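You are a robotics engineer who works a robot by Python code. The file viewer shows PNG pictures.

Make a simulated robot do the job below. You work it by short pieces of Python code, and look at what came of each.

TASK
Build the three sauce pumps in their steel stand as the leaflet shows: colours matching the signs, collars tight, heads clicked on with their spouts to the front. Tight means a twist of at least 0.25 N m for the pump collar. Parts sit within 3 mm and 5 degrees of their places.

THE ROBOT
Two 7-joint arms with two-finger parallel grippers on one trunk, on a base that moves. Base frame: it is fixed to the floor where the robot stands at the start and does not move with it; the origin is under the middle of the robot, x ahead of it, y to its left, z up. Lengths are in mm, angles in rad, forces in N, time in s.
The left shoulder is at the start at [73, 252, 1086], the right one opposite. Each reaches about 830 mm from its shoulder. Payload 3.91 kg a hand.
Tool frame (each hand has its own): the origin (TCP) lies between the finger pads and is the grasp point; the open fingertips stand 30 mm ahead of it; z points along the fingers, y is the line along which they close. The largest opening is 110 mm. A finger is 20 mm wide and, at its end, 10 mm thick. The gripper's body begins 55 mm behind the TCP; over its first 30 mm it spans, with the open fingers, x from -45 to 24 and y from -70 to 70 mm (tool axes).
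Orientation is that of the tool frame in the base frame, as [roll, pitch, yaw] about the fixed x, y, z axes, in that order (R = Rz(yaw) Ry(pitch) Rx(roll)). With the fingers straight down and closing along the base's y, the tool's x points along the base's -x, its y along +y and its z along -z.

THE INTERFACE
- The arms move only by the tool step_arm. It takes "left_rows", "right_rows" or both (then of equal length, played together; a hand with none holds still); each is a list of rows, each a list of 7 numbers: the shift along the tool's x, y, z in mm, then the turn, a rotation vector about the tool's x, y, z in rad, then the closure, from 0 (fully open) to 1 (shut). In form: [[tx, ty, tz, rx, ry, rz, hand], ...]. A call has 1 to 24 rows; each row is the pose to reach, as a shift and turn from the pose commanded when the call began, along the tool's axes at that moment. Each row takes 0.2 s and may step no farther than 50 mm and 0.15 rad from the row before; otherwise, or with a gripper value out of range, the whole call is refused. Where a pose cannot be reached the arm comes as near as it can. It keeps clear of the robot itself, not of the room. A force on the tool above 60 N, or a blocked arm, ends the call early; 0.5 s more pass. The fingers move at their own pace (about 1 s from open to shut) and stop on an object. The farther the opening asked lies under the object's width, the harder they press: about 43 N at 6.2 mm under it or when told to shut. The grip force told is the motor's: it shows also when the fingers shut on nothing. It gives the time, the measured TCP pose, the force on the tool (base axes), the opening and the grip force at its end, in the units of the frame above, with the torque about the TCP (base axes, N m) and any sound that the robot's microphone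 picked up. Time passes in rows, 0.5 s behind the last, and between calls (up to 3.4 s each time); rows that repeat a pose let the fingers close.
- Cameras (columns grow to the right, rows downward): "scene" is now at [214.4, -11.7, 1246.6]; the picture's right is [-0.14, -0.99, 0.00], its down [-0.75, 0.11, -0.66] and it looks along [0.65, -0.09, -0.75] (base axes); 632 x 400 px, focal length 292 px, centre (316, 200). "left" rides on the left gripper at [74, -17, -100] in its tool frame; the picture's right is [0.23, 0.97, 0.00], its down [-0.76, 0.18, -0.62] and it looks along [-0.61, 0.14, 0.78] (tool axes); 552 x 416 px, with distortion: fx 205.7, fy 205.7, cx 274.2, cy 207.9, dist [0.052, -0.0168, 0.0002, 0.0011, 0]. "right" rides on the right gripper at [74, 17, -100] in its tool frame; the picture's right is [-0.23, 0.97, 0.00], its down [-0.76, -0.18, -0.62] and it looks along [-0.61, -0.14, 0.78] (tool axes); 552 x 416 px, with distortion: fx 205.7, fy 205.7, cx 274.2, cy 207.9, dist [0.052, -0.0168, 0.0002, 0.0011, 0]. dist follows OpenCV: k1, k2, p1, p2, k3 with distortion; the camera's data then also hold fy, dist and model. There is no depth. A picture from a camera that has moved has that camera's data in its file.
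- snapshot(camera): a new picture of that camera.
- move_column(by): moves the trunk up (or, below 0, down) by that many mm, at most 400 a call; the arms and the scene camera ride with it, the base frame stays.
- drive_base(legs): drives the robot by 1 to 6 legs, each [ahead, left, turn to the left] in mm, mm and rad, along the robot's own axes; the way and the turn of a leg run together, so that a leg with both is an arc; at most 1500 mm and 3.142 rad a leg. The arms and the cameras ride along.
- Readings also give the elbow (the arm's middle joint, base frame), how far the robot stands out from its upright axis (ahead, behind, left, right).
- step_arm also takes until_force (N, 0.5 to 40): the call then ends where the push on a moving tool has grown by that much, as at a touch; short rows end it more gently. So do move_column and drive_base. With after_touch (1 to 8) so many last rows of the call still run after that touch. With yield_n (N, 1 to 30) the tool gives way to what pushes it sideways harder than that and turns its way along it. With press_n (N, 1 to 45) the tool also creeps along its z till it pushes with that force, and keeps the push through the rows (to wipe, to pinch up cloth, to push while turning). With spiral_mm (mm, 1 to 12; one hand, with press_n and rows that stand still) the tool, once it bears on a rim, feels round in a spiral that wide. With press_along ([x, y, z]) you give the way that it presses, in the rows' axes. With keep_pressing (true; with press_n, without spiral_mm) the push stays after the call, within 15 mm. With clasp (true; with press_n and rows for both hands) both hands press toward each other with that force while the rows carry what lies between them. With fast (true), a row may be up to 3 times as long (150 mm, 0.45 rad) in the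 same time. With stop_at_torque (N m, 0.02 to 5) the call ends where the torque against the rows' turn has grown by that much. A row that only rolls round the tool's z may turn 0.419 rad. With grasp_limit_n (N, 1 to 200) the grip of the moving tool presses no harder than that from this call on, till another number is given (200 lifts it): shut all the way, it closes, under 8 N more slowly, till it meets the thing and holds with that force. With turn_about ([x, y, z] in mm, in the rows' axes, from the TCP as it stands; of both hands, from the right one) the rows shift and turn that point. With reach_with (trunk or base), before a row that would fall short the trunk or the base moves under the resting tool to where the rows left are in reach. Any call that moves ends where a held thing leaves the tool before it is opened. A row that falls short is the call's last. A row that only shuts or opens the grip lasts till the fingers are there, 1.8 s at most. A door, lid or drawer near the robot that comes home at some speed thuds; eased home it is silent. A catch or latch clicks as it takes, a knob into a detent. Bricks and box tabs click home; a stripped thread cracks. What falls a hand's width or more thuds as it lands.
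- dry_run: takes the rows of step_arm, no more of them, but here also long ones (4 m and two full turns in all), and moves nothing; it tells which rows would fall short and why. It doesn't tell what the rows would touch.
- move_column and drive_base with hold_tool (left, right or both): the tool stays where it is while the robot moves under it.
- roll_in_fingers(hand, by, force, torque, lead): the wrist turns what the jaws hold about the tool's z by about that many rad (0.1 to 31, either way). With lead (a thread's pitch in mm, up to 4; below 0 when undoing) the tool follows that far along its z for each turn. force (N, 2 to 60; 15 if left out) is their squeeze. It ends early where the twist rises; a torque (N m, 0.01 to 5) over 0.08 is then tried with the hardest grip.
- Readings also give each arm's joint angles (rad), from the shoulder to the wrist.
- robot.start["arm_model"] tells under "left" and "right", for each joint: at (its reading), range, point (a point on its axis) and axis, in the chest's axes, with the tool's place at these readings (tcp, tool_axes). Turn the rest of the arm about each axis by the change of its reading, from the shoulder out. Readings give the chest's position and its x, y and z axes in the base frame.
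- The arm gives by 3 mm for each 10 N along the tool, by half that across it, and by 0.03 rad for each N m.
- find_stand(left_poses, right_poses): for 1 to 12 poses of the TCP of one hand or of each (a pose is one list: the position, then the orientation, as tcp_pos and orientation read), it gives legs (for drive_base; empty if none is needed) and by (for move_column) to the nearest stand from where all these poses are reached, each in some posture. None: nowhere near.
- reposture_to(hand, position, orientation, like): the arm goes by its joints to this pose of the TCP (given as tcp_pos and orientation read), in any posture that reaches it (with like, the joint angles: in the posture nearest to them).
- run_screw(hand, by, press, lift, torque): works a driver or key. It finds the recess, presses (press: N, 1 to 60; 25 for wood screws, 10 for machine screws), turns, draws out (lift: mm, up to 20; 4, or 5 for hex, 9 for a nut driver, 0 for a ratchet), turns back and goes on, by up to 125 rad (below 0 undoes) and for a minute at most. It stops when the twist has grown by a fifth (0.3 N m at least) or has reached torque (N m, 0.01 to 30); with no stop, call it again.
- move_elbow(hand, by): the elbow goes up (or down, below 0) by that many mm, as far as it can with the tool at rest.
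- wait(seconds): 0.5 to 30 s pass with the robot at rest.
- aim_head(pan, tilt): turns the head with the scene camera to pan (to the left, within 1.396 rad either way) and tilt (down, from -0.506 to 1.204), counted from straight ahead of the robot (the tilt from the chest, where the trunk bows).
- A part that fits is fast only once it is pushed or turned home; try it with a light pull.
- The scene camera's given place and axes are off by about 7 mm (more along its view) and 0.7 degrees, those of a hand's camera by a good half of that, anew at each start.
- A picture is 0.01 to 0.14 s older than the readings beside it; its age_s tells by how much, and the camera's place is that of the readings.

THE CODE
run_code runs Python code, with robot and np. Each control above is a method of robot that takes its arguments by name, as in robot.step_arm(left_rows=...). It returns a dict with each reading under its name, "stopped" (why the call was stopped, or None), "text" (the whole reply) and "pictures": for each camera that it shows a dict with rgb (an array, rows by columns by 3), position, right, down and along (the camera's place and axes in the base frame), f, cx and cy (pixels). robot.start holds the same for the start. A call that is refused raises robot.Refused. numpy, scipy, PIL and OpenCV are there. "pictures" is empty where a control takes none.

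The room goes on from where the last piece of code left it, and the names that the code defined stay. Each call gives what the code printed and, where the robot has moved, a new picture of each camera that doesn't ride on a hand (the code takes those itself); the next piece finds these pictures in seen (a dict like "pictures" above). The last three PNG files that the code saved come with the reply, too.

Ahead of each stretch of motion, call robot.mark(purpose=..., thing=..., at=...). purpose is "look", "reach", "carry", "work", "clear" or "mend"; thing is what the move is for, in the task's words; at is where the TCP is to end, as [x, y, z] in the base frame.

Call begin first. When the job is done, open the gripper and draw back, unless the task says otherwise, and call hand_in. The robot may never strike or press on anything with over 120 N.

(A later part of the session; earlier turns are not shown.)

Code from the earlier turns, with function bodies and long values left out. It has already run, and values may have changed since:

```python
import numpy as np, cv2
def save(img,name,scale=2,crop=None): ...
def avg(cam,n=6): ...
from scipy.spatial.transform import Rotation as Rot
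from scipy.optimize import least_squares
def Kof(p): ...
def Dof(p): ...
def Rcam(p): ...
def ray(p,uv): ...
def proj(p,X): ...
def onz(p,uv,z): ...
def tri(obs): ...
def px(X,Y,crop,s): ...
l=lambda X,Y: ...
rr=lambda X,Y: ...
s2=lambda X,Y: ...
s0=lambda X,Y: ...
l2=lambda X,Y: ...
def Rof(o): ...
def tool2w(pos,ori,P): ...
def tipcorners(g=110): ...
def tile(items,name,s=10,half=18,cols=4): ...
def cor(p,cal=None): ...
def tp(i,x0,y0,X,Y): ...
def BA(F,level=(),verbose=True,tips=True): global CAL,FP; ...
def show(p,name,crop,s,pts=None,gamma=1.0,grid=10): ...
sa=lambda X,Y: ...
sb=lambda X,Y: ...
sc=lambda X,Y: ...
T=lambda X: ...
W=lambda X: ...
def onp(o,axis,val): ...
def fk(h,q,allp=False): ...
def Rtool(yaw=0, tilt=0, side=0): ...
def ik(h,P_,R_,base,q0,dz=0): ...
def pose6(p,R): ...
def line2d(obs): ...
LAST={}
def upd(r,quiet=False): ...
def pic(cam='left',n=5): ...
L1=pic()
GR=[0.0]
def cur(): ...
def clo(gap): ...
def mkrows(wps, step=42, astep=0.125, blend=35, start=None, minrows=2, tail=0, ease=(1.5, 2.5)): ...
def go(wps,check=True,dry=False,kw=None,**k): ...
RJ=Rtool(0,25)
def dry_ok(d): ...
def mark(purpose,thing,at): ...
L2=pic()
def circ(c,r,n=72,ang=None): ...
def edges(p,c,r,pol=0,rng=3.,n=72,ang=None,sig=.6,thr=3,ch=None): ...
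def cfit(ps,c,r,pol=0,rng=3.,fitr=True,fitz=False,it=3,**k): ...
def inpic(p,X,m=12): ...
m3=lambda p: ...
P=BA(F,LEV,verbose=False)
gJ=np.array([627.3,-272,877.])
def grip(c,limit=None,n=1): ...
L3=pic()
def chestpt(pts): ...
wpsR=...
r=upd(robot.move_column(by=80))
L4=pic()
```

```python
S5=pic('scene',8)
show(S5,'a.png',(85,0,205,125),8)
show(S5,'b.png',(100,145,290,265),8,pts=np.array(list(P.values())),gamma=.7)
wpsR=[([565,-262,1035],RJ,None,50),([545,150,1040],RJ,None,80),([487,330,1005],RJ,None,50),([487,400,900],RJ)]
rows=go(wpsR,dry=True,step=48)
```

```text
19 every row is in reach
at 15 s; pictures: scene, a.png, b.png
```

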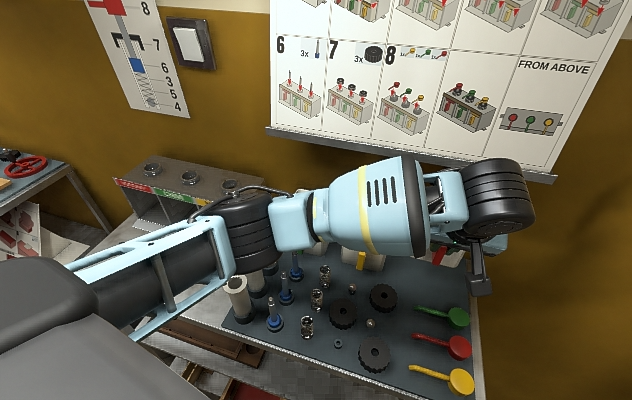

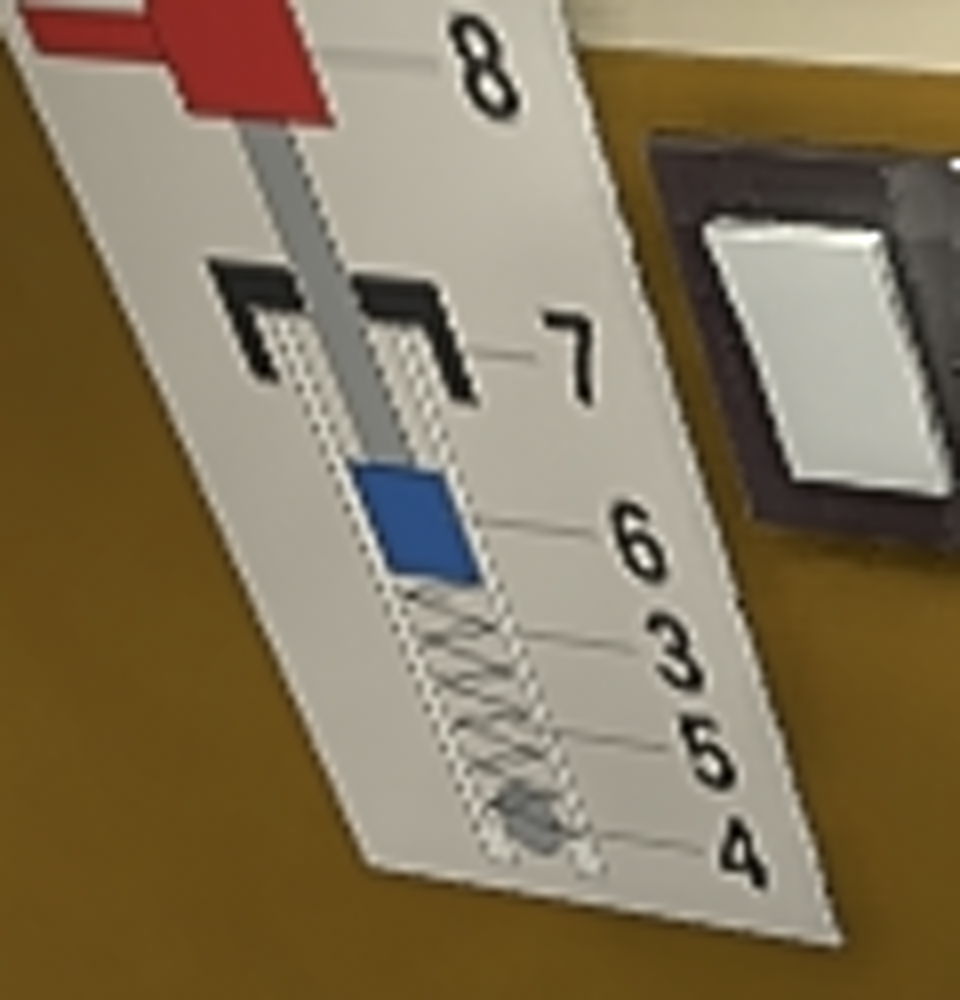

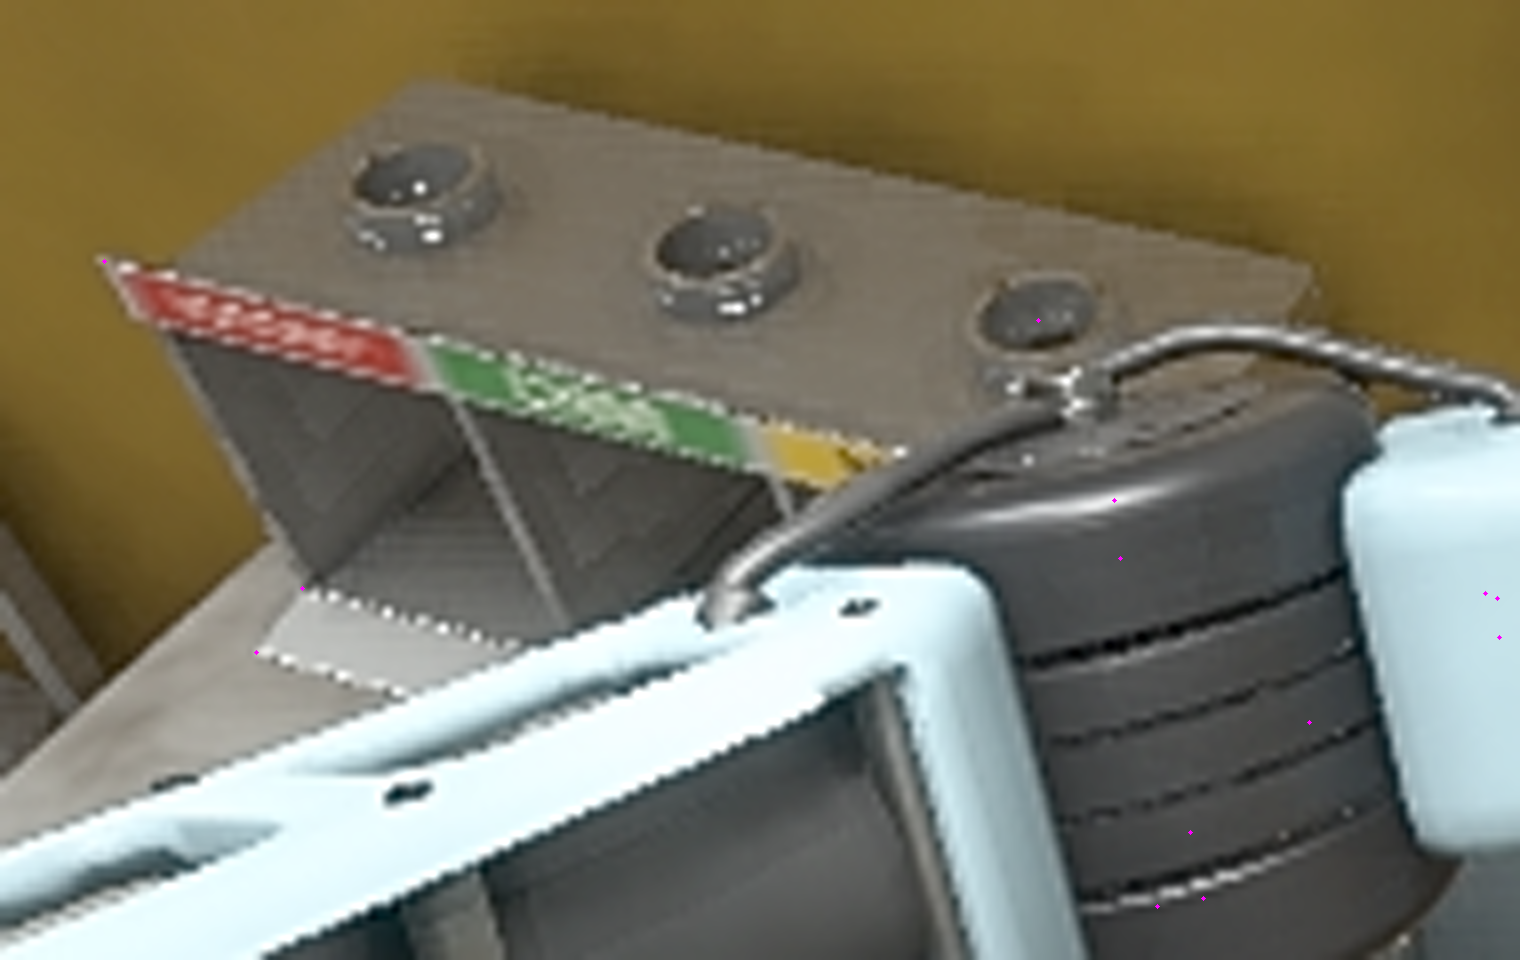

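```python
mark('carry','red jar',[489,401,882])
wpsR=[([565,-262,1035],RJ,None,50),([545,150,1040],RJ,None,80),([487,340,1000],RJ,None,50),([489,401,882],RJ)]
go(wpsR,step=48)
print(T(LAST['left_elbow']))
L5=pic(); S6=pic('scene')
show(L5,'a.png',(0,0,552,300),3,pts=np.array(list(P.values())),gamma=.7)
show(S6,'b.png',(40,120,290,300),6,pts=np.array(list(P.values())),gamma=.7)
```

```text
t 19.1 T [479.6 399.8 890. ] rpy [  1.1 -29.6  -1.2] F [-16.9  -6.2  10.8] M [0.2, -2.22, -0.5] gap 13.7 grip 42.8 q [ 1.78  2.04 -1.85  1.97  1.35 -0.62  0.2 ] stopped None
   > left joints allow a turn about the tool's z of: [3.142, -2.793]
[ 110.01727526  402.92448318 1188.4       ]
at 19 s; pictures: scene, a.png, b.png
```

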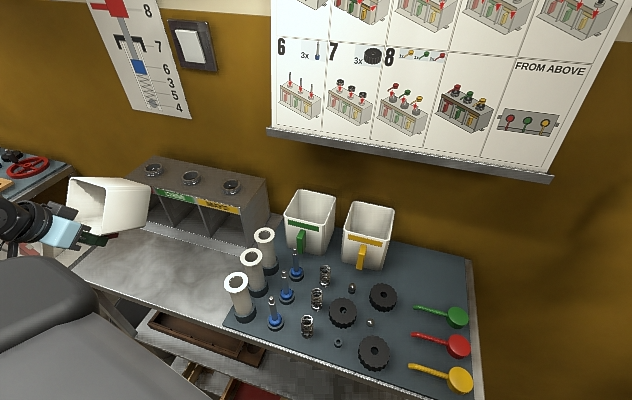

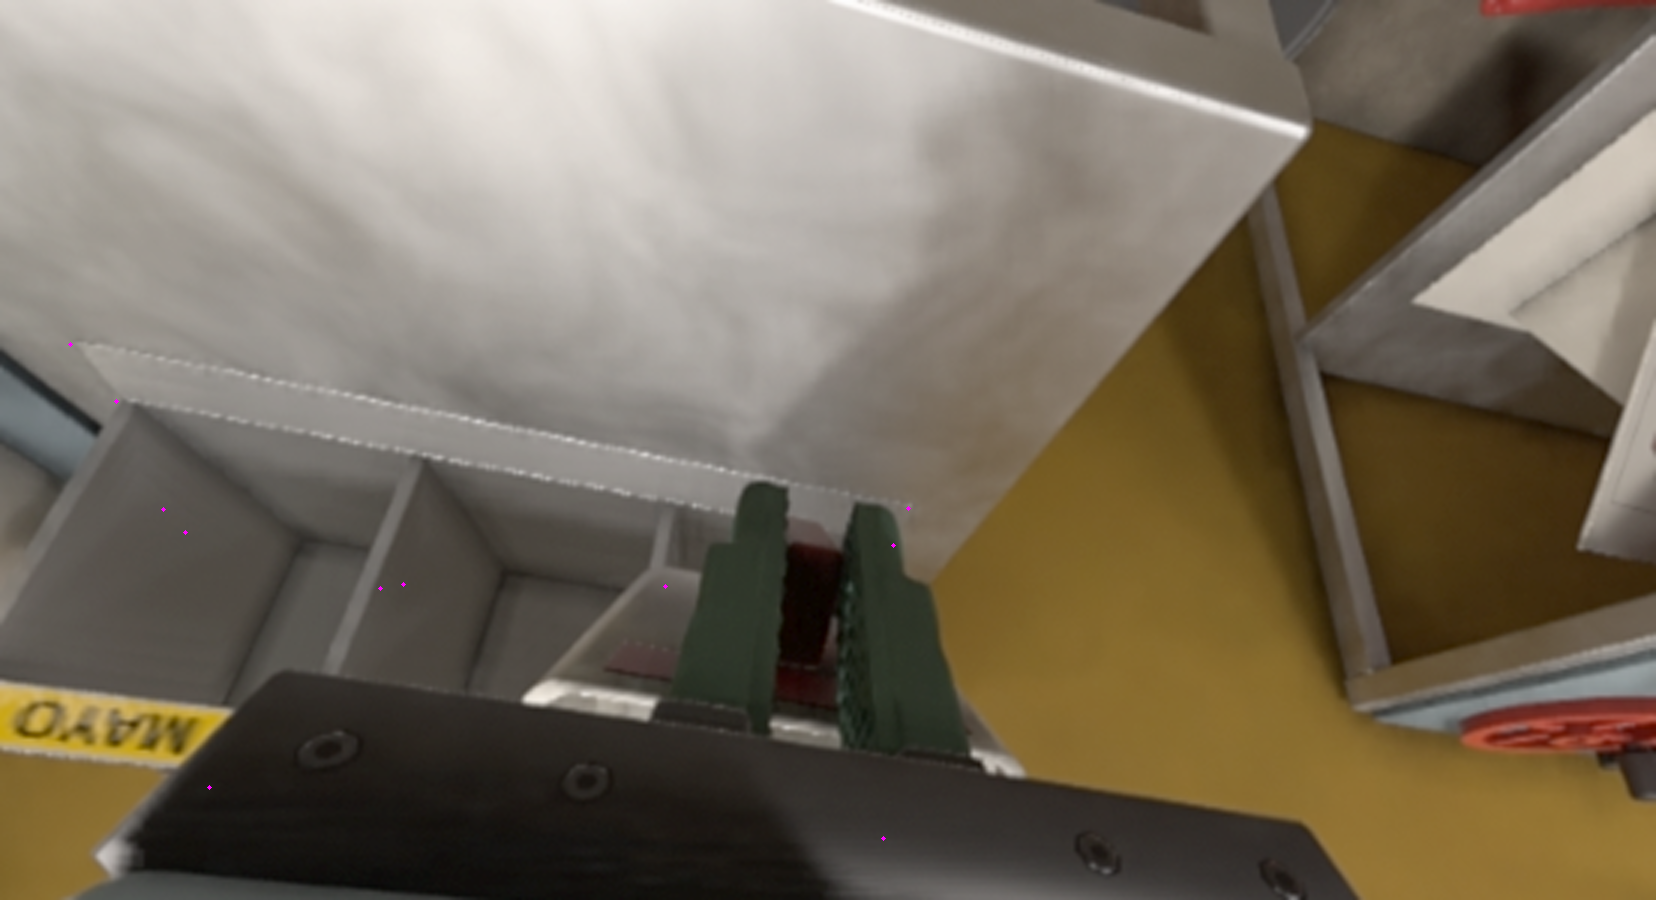

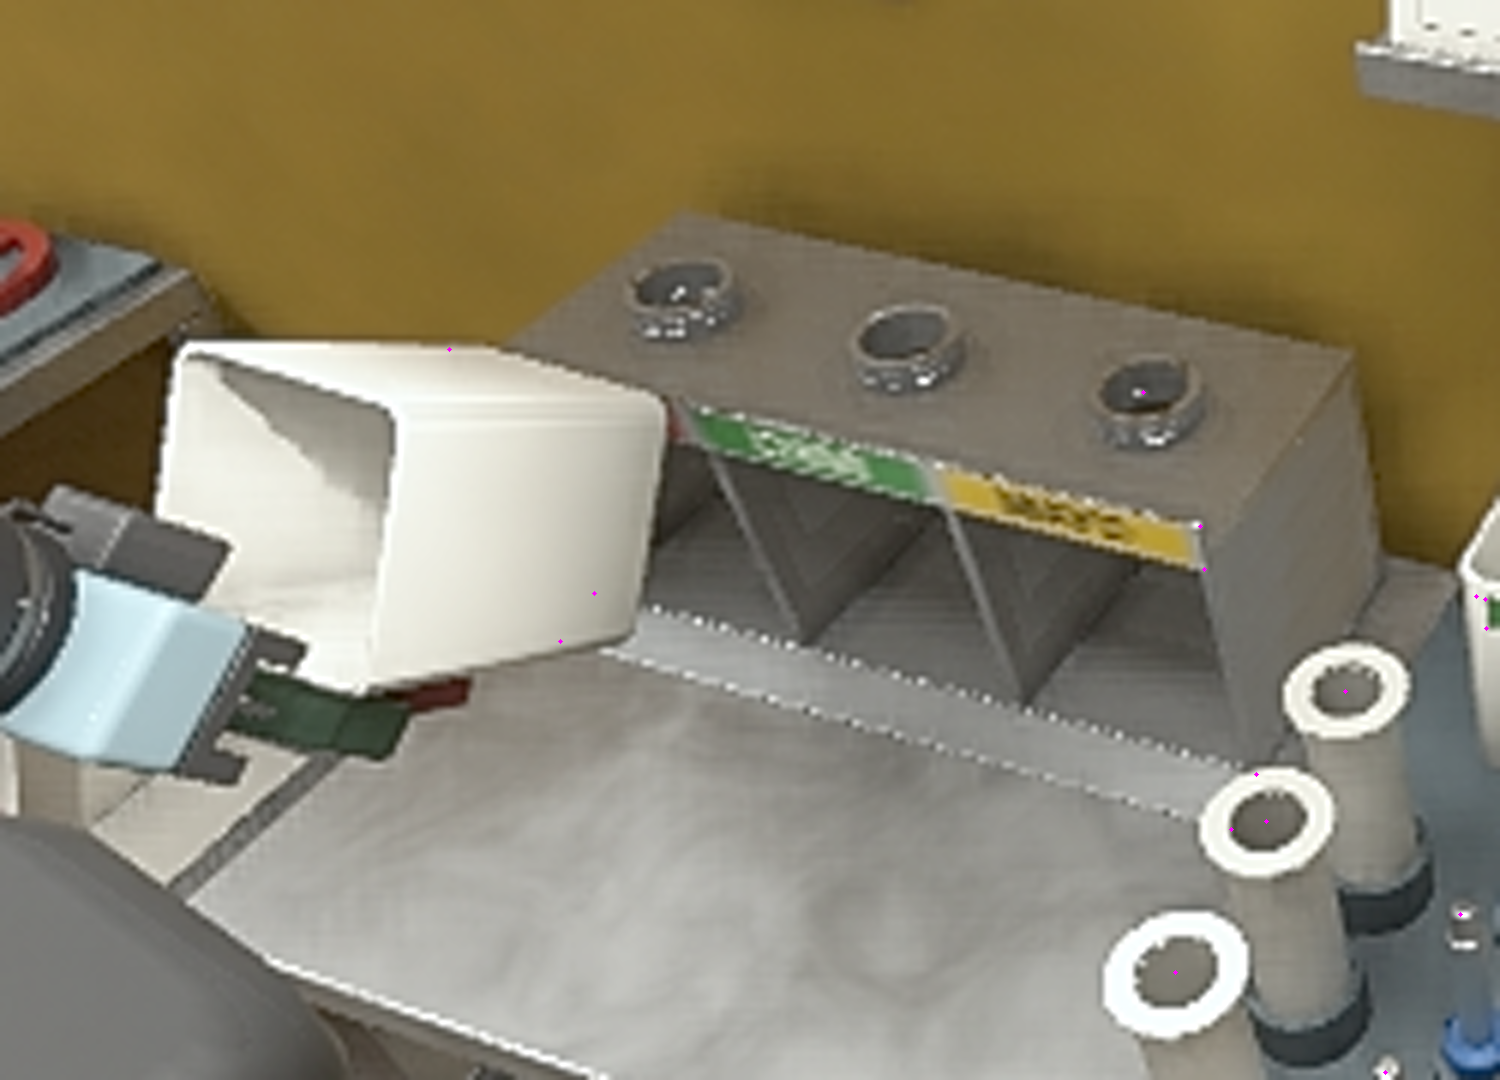

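```python
s6=lambda X,Y:px(X,Y,(40,120),6)
# jar frame: origin at the bottom of the front face, x back, y left, z up
pts=np.array([[95,46,113],[95,-46,113],[3,-46,113],[94,-45,1],[4,-45,1],[94,45,1],[-25,-6,32]],float)
obs=np.array([s6(185,345),s6(398,410),s6(365,692),s6(662,400),s6(635,635),s6(495,347),s6(468,705)])
def f(x):
    Rj=Rot.from_rotvec(x[3:]).as_matrix(); X=pts@Rj.T+x[:3]
    return np.r_[(proj(cor(S6),W(X))-obs).ravel(),(Rj@[-12,0,70]+x[:3])[1]-400]
s=least_squares(f,[560,400,840,0,-.8,0]); print(s.x[:3].round(1),np.degrees(s.x[3:]).round(1),s.fun.round(1))
Rj=Rot.from_rotvec(s.x[3:]).as_matrix(); print((pts@Rj.T+s.x[:3]).round(0))
p,R=cur(); tip=T(p+R[:,2]*30)
print('TCP in jar',(Rj.T@(T(p)-s.x[:3])).round(1),'tip',(Rj.T@(tip-s.x[:3])).round(1))
show(S6,'a.png',(30,160,170,260),10,gamma=1.0)
```

```text
[568.2 399.4 849. ] [  0.9 -53.1  -2. ] [-0.8  0.1  0.2  0.3 -1.  -0.7  2.   1.3  0.3 -0.  -1.5  1.1  0.9 -2.
 -0. ]
[[536. 442. 994.]
 [534. 350. 991.]
 [478. 354. 918.]
 [623. 351. 924.]
 [569. 354. 852.]
 [625. 441. 926.]
 [527. 394. 848.]]
TCP in jar [-20.4  -0.6  95.5] tip [-32.3  -0.7  68. ]
at 19 s; pictures: a.png
```

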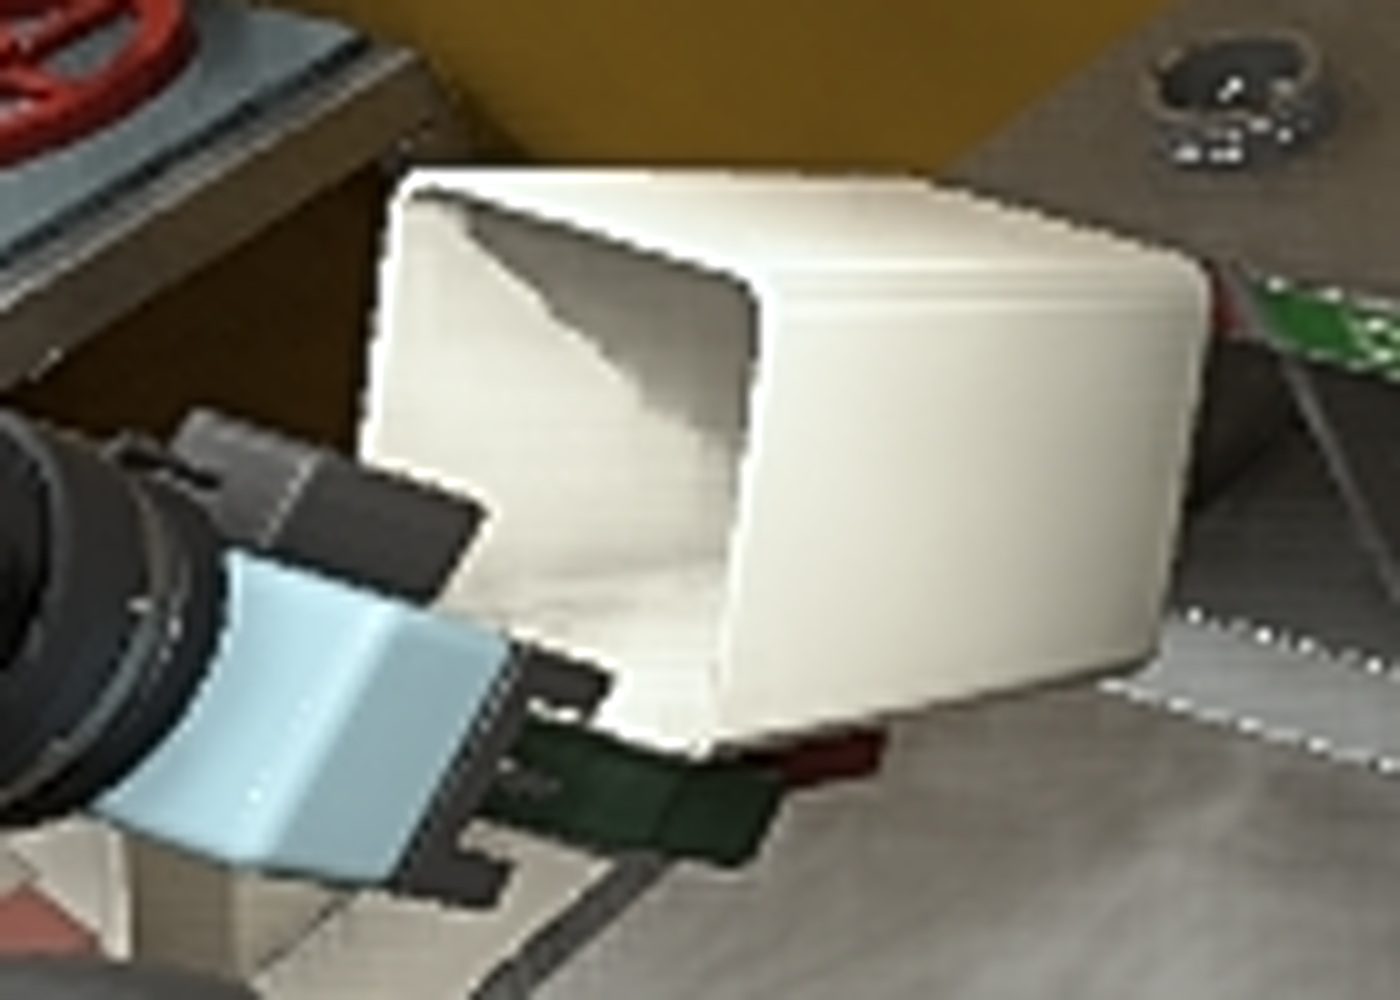

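```python
mark('mend','red jar',[468,401,895])
cmd=(W([489,401,882]),RJ)
go([([452,401,900],Rtool(0,25),None,10),([450,401,900],Rtool(0,0),None,10),([466,401,895],Rtool(0,-23))],start=cmd,step=18,astep=.1)
print(T(LAST['left_elbow']))
L5=pic(); S6=pic('scene')
show(L5,'a.png',(0,0,552,300),3,gamma=.7)
show(S6,'b.png',(40,120,290,300),6,gamma=1)
```

```text
t 21.9 T [461.8 400.4 895.3] rpy [-0.1 23.   0.3] F [-0.2  0.5 -2. ] M [-0.02, 0.12, 0.03] gap 13.5 grip 43.5 q [ 1.61  1.65 -1.52  1.57  1.65 -1.65  0.11] stopped None
   > left joints allow a turn about the tool's z of: [2.967, -2.793]
[ 239.66372218  403.62362452 1167.5       ]
at 22 s; pictures: scene, a.png, b.png
```

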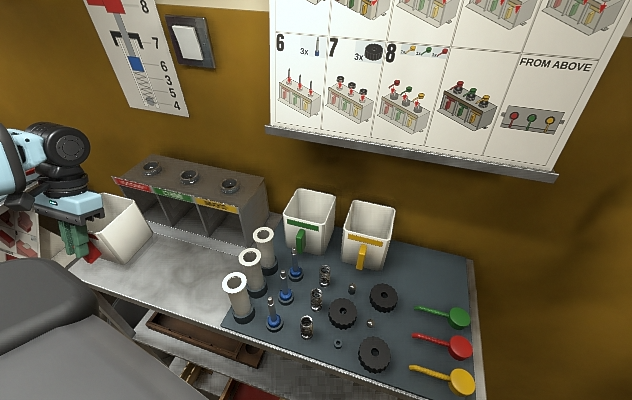

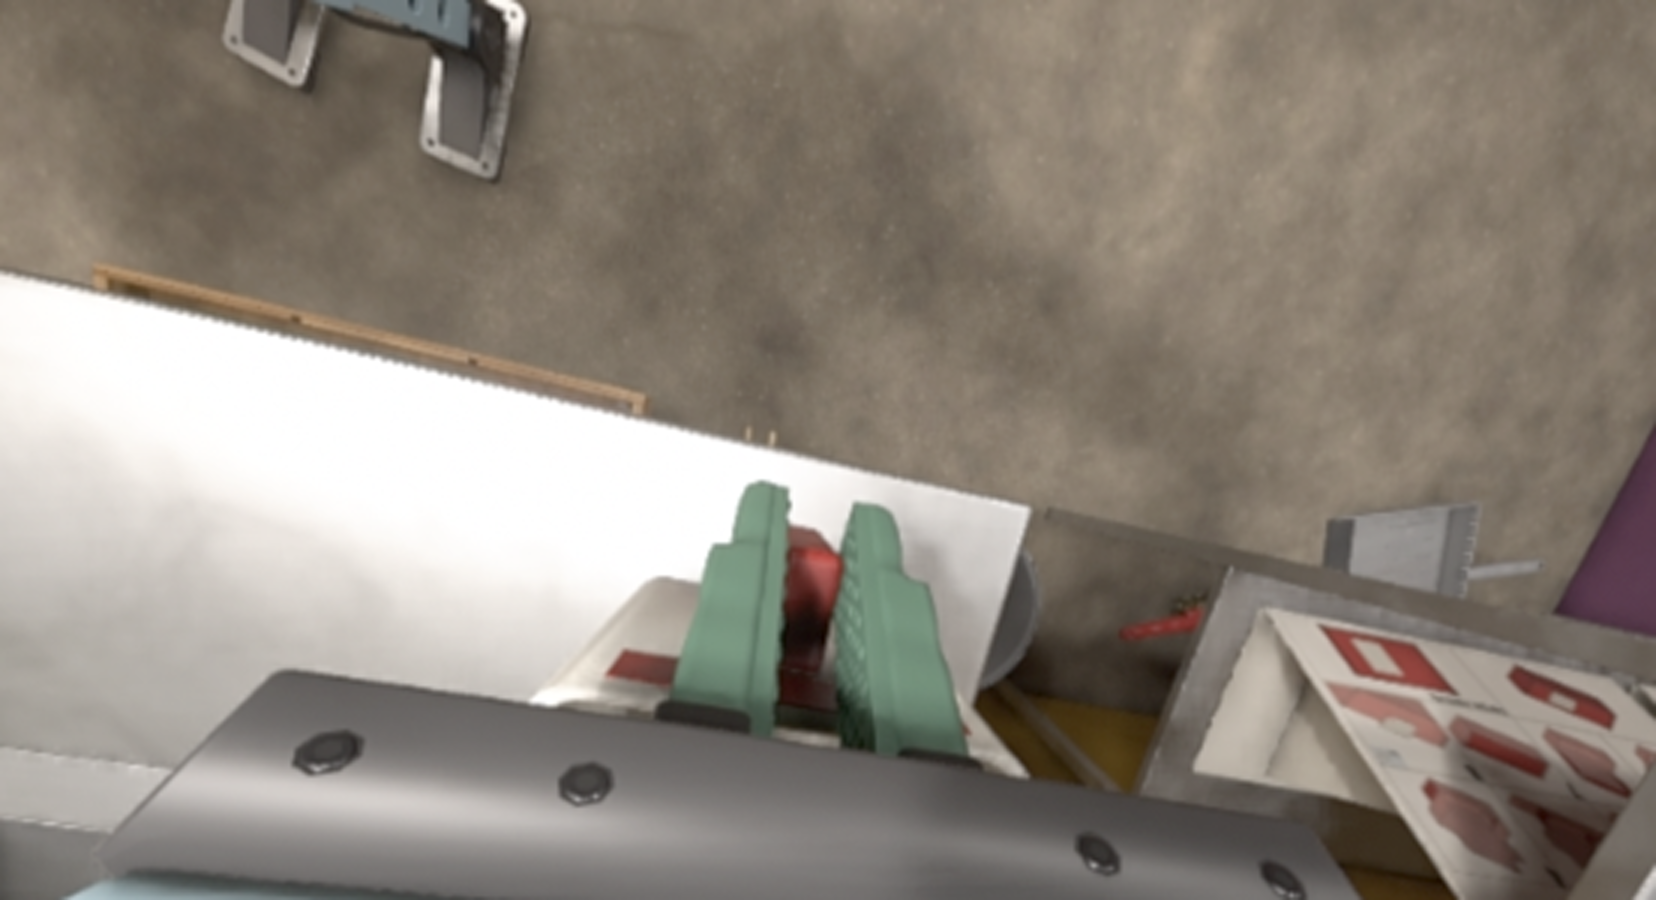

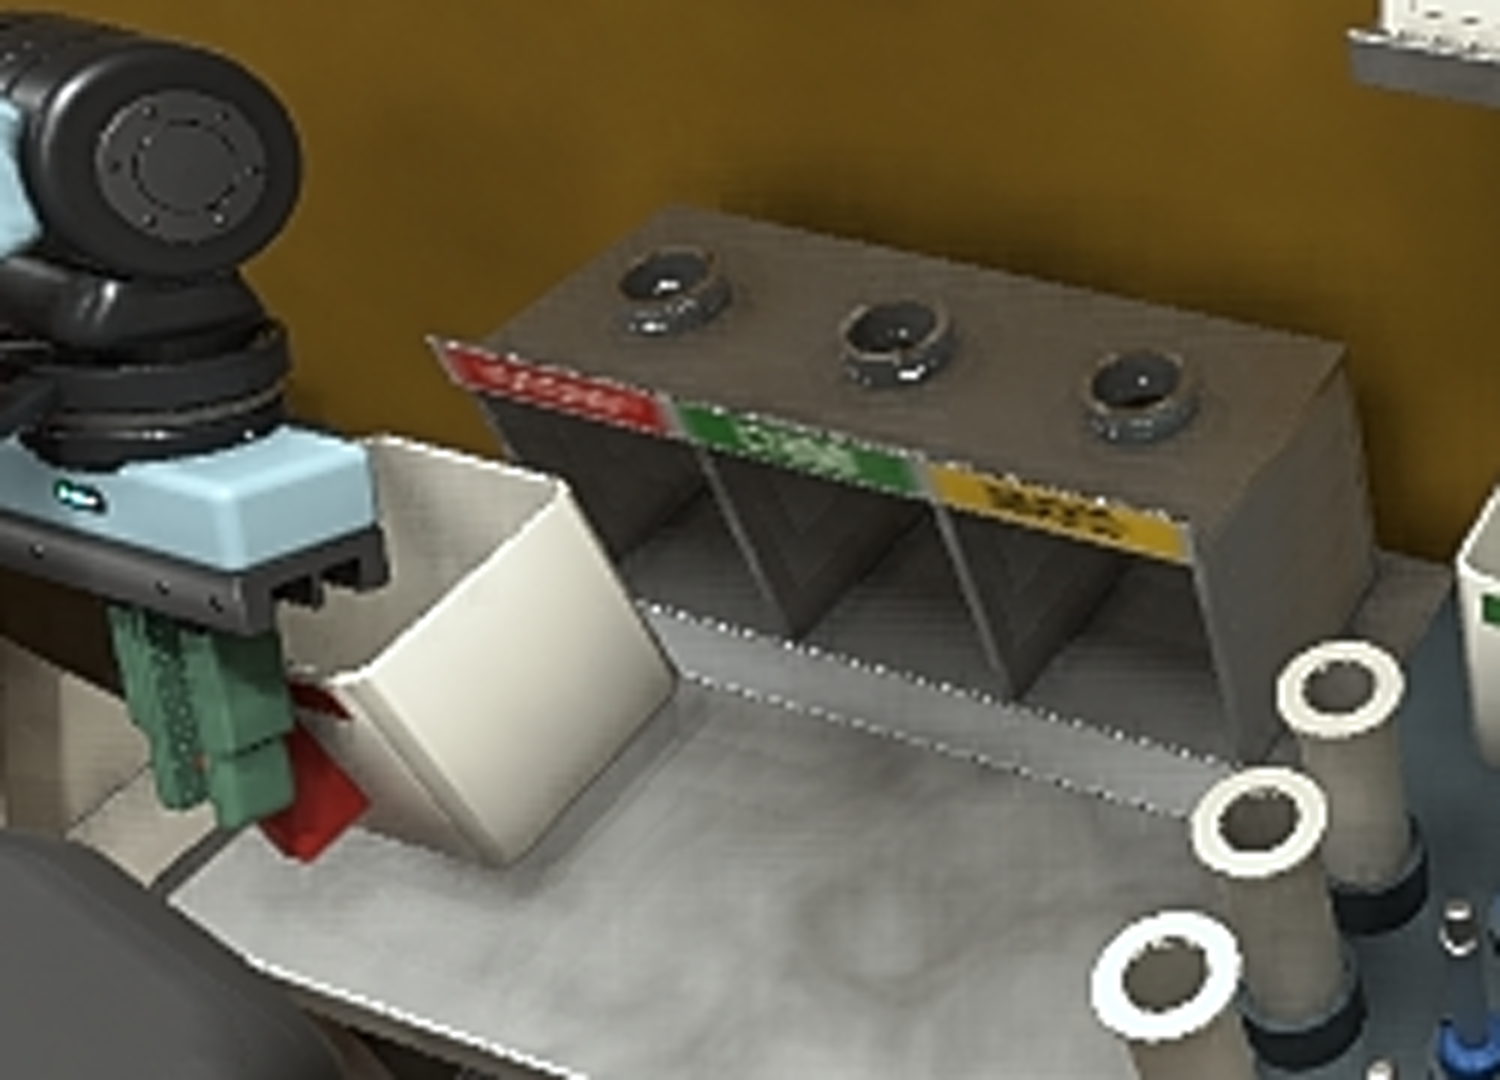

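```python
pts=np.array([[96,46,113],[96,-46,113],[2,-46,113],[94,-46,1],[4,-45,1],[-25,-6,32],[0,-35.5,105.6],[0,-35.5,91.6]],float)
obs=np.array([s6(385,437),s6(562,484),s6(355,683),s6(678,682),s6(500,866),s6(305,862),s6(330,692),s6(355,721)])
def f(x):
    Rj=Rot.from_rotvec(x[3:]).as_matrix(); X=pts@Rj.T+x[:3]
    return np.r_[(proj(cor(S6),W(X))-obs).ravel(),(Rj@[-12,0,70]+x[:3])[1]-400.4]
s=least_squares(f,[480,400,800,0,0,0]); print(s.x[:3].round(1),np.degrees(s.x[3:]).round(1),s.fun.round(1))
Rj=Rot.from_rotvec(s.x[3:]).as_matrix(); print((pts@Rj.T+s.x[:3]).round(0))
p,R=cur(); print('TCP in jar',(Rj.T@(T(p)-s.x[:3])).round(1))
print(LAST['robot x, y, heading'],LAST['chest position'])
show(S6,'b.png',(40,120,290,300),6,pts=np.r_[np.array(list(P.values())),W(pts@Rj.T+s.x[:3])])
```

```text
[484.3 402.2 804.6] [ 1.5 -1.7 -1.4] [-2.4 -1.5  1.6  0.9 -0.8 -0.3  0.6  1.8  0.8  1.   1.  -1.1  0.2 -0.1
 -0.4 -0.4  0.2]
[[578. 443. 922.]
 [576. 351. 919.]
 [482. 353. 916.]
 [577. 354. 807.]
 [487. 357. 804.]
 [458. 396. 836.]
 [480. 364. 909.]
 [481. 364. 895.]]
TCP in jar [-19.7   0.2  91.4]
[60.0, -161.8, -0.245] [97.0, -171.1, 1176.9]
at 22 s; pictures: b.png
```

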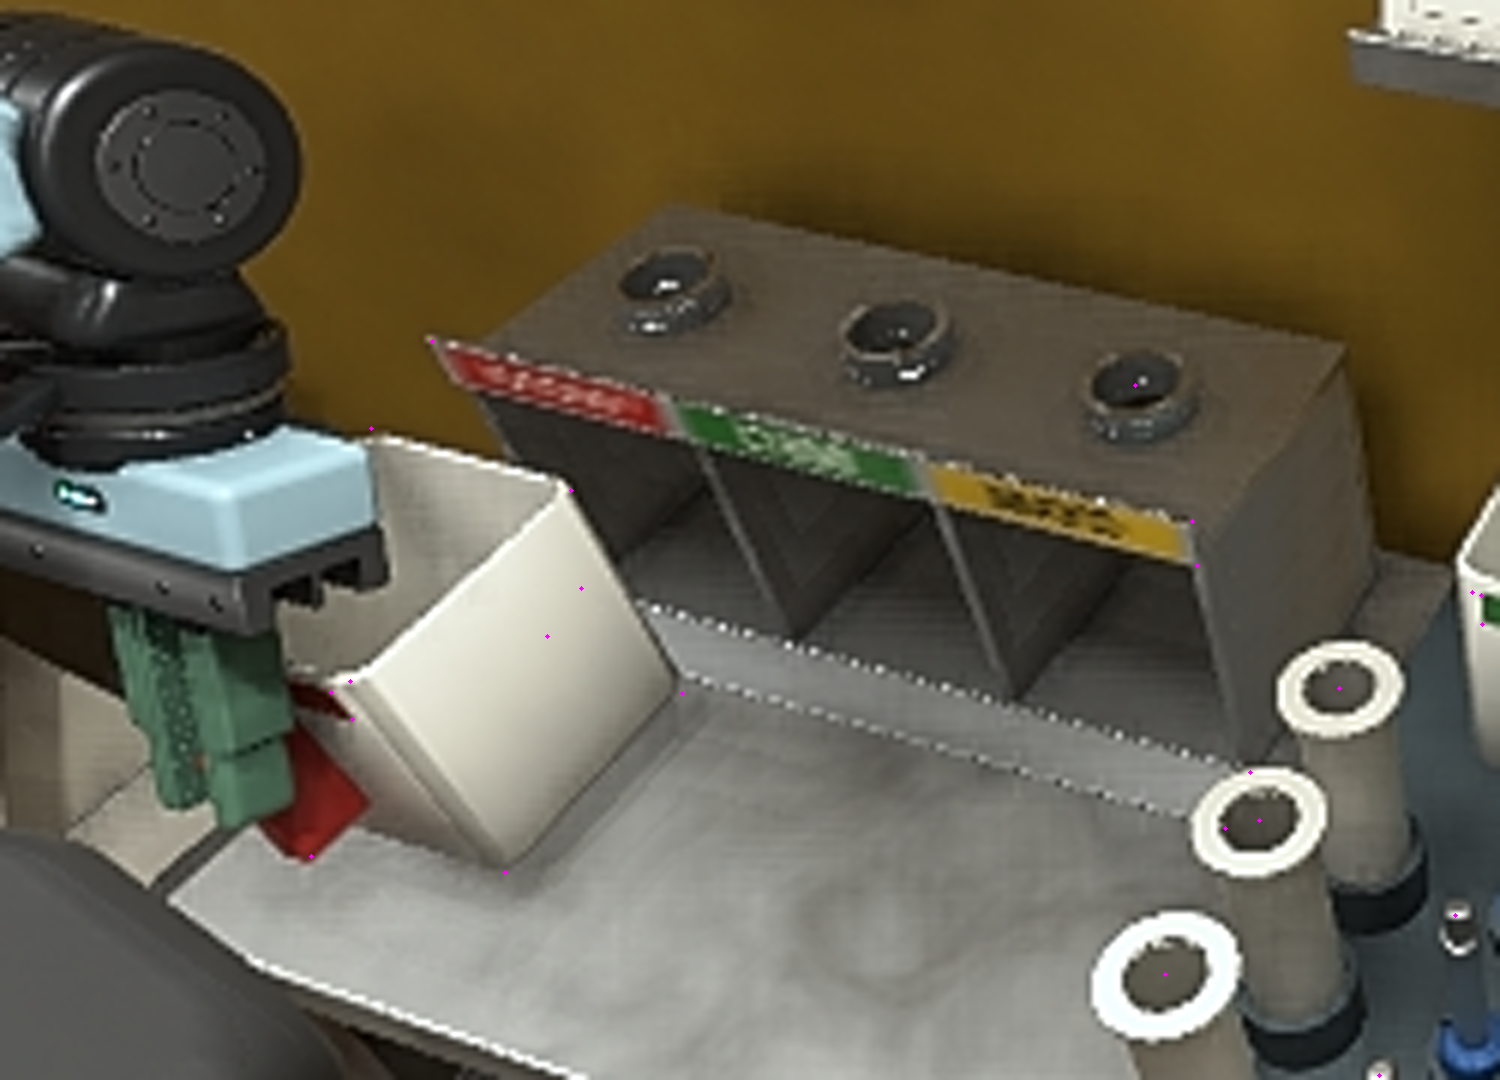

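```python
mark('mend','red jar',[474,401,873])
go([([474,401,882],Rtool(0,-24),None,5),([474,401,866],Rtool(0,-24))],step=6,kw=dict(until_force=3),ease=(1,1))
L5=pic(); S6=pic('scene')
show(S6,'b.png',(40,120,290,300),6,gamma=1)
```

```text
t 23.9 T [474.8 401.8 874.6] rpy [ 0.4 23.7  0.1] F [-0.6  0.2 -0.9] M [0.01, 0.09, 0.01] gap 13.5 grip 43.4 q [ 1.57  1.58 -1.53  1.49  1.64 -1.62  0.1 ] stopped stopped in row 7 (left hand): the force on the tool changed by as much as was asked; the commanded pose now lies on the row's line, as far along as the tool got
   > left joints allow a turn about the tool's z of: [2.967, -2.793]
   > stopped in row 7 (left hand): the force on the tool changed by as much as was asked; the commanded pose now lies on the row's line, as far along as the tool got
at 24 s; pictures: scene, b.png
```

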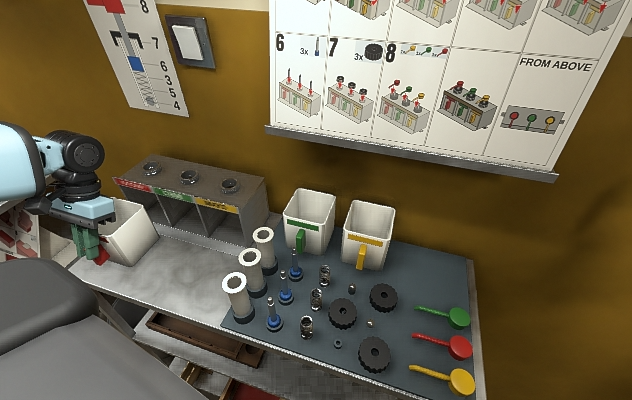

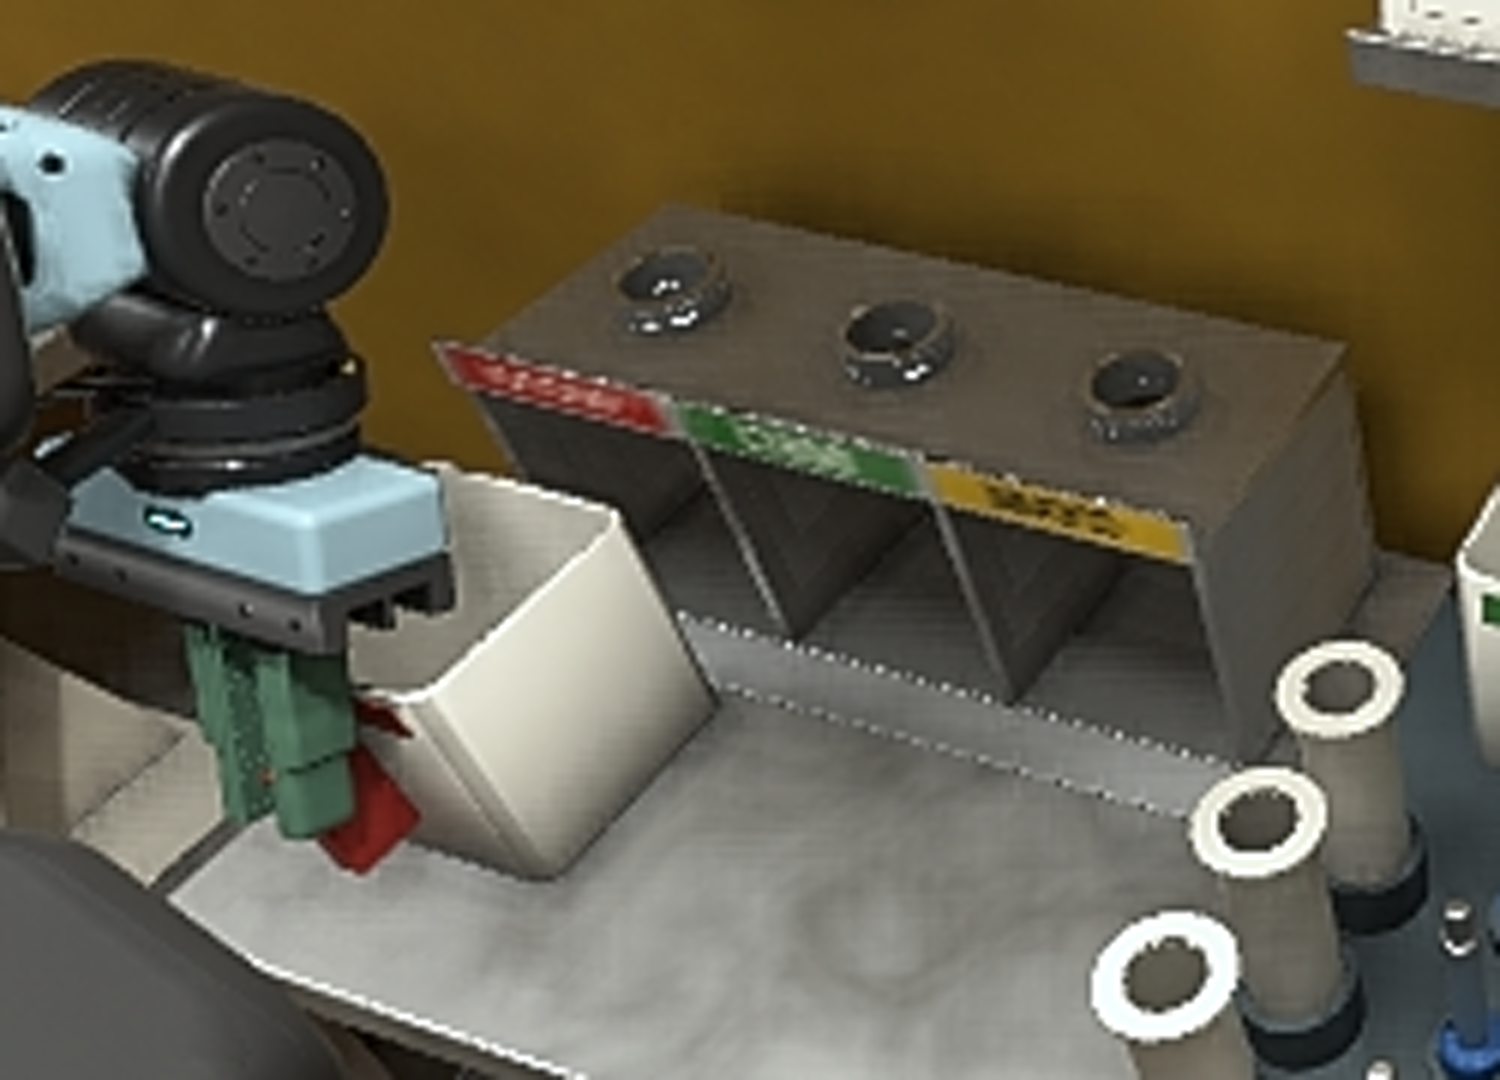

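```python
mark('mend','red jar',[469,401.5,872])
grip(clo(32))
go([([466,401.5,873],Rtool(0,0),None,5),([469,401.5,872],RJ)],astep=.14)
L5=pic(); S6=pic('scene')
def jarpts(face,v,zb):
    return W([[face,v+s*35.4,zb+z] for s in(1,-1) for z in(105.7,91.5)]+[[face-24.5,v,zb+85],[face,v,zb+85]])
show(L5,'a.png',(0,0,552,300),3,pts=np.r_[np.array(list(P.values())),jarpts(495.5,401.5,782.5)],gamma=.7)
```

```text
t 24.4 T [474.8 401.8 874.7] rpy [ 0.4 23.8  0.2] F [ 0.4  0.  -0.5] M [0.02, -0.02, -0.02] gap 32.3 grip 0.1 q [ 1.57  1.58 -1.53  1.49  1.64 -1.62  0.09] stopped None
   > left joints allow a turn about the tool's z of: [2.967, -2.793]
t 26.5 T [470.  402.7 871.6] rpy [ -0.  -24.9   0. ] F [0.5 0.6 1.2] M [-0.02, -0.03, -0.02] gap 32.3 grip 0.0 q [ 1.62  2.01 -1.76  1.95  1.42 -0.6   0.2 ] stopped None
   > left joints allow a turn about the tool's z of: [3.142, -2.793]
at 27 s; pictures: scene, a.png
```

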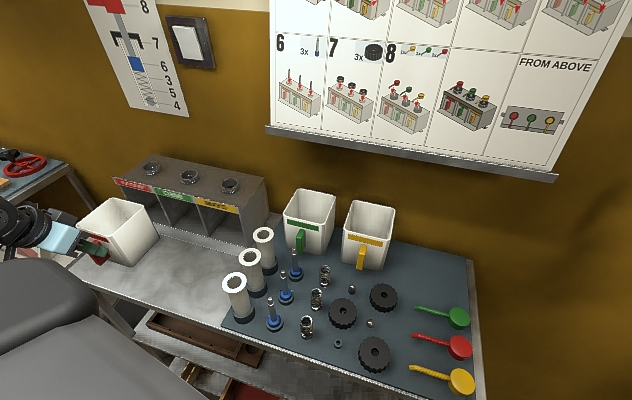

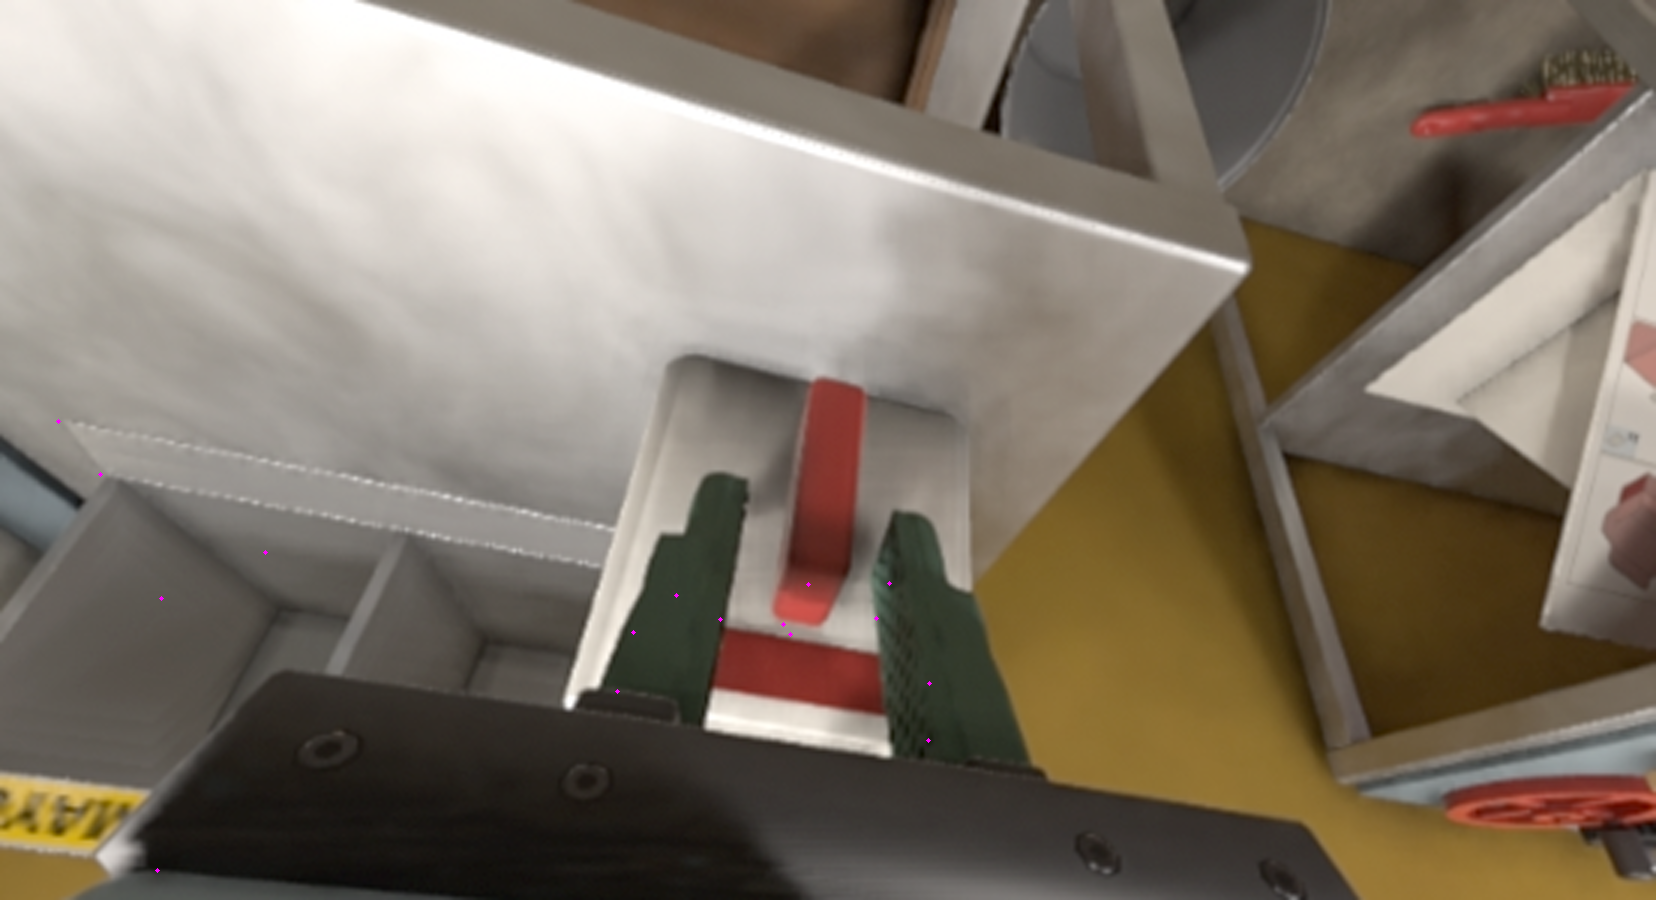

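```python
for n_,p in[('L1',L1),('L2',L2),('L3',L3),('L4',L4),('L5',L5)]:
    R=Rof(p['ori']); print(n_,(R.T@(p['position']-p['tcp'])).round(1),(R.T@p['along']).round(4),(R.T@p['right']).round(4))
print(proj(cor(L5),jarpts(495.5,401.5,782.5))*3+1)
print(proj(cor(L3),jarpts(652.8,-271.7,787.7))*3+1)
show(L5,'a.png',(0,125,210,295),8,gamma=.8,pts=np.array([P[k] for k in('lipR','lip2R','signR','signTR')]))
```

```text
L1 [ 73.1 -15.1 -99.5] [-0.6049  0.1405  0.7838] [0.2281 0.9736 0.0013]
L2 [  73.5  -16.9 -101.4] [-0.6074  0.1409  0.7818] [2.266e-01 9.739e-01 7.000e-04]
L3 [  72.   -17.6 -101.6] [-0.6052  0.1377  0.7841] [0.2236 0.9747 0.0014]
L4 [  74.8  -16.4 -100. ] [-0.6066  0.1421  0.7823] [ 2.274e-01  9.738e-01 -6.000e-04]
L5 [ 74.6 -17.3 -98.7] [-0.6082  0.1393  0.7814] [0.2249 0.9744 0.0013]
[[928.2699238  739.69212853]
 [929.19276656 682.86158494]
 [617.12584887 690.80261496]
 [632.71264349 632.09661682]
 [808.34241472 584.34477268]
 [789.5891524  633.61508659]]
[[931.97759016 726.96359573]
 [932.79054829 671.08270578]
 [623.10710256 676.97779353]
 [638.42673472 619.46324196]
 [813.0933052  570.49226987]
 [793.96618191 621.88044502]]
at 27 s; pictures: a.png
```

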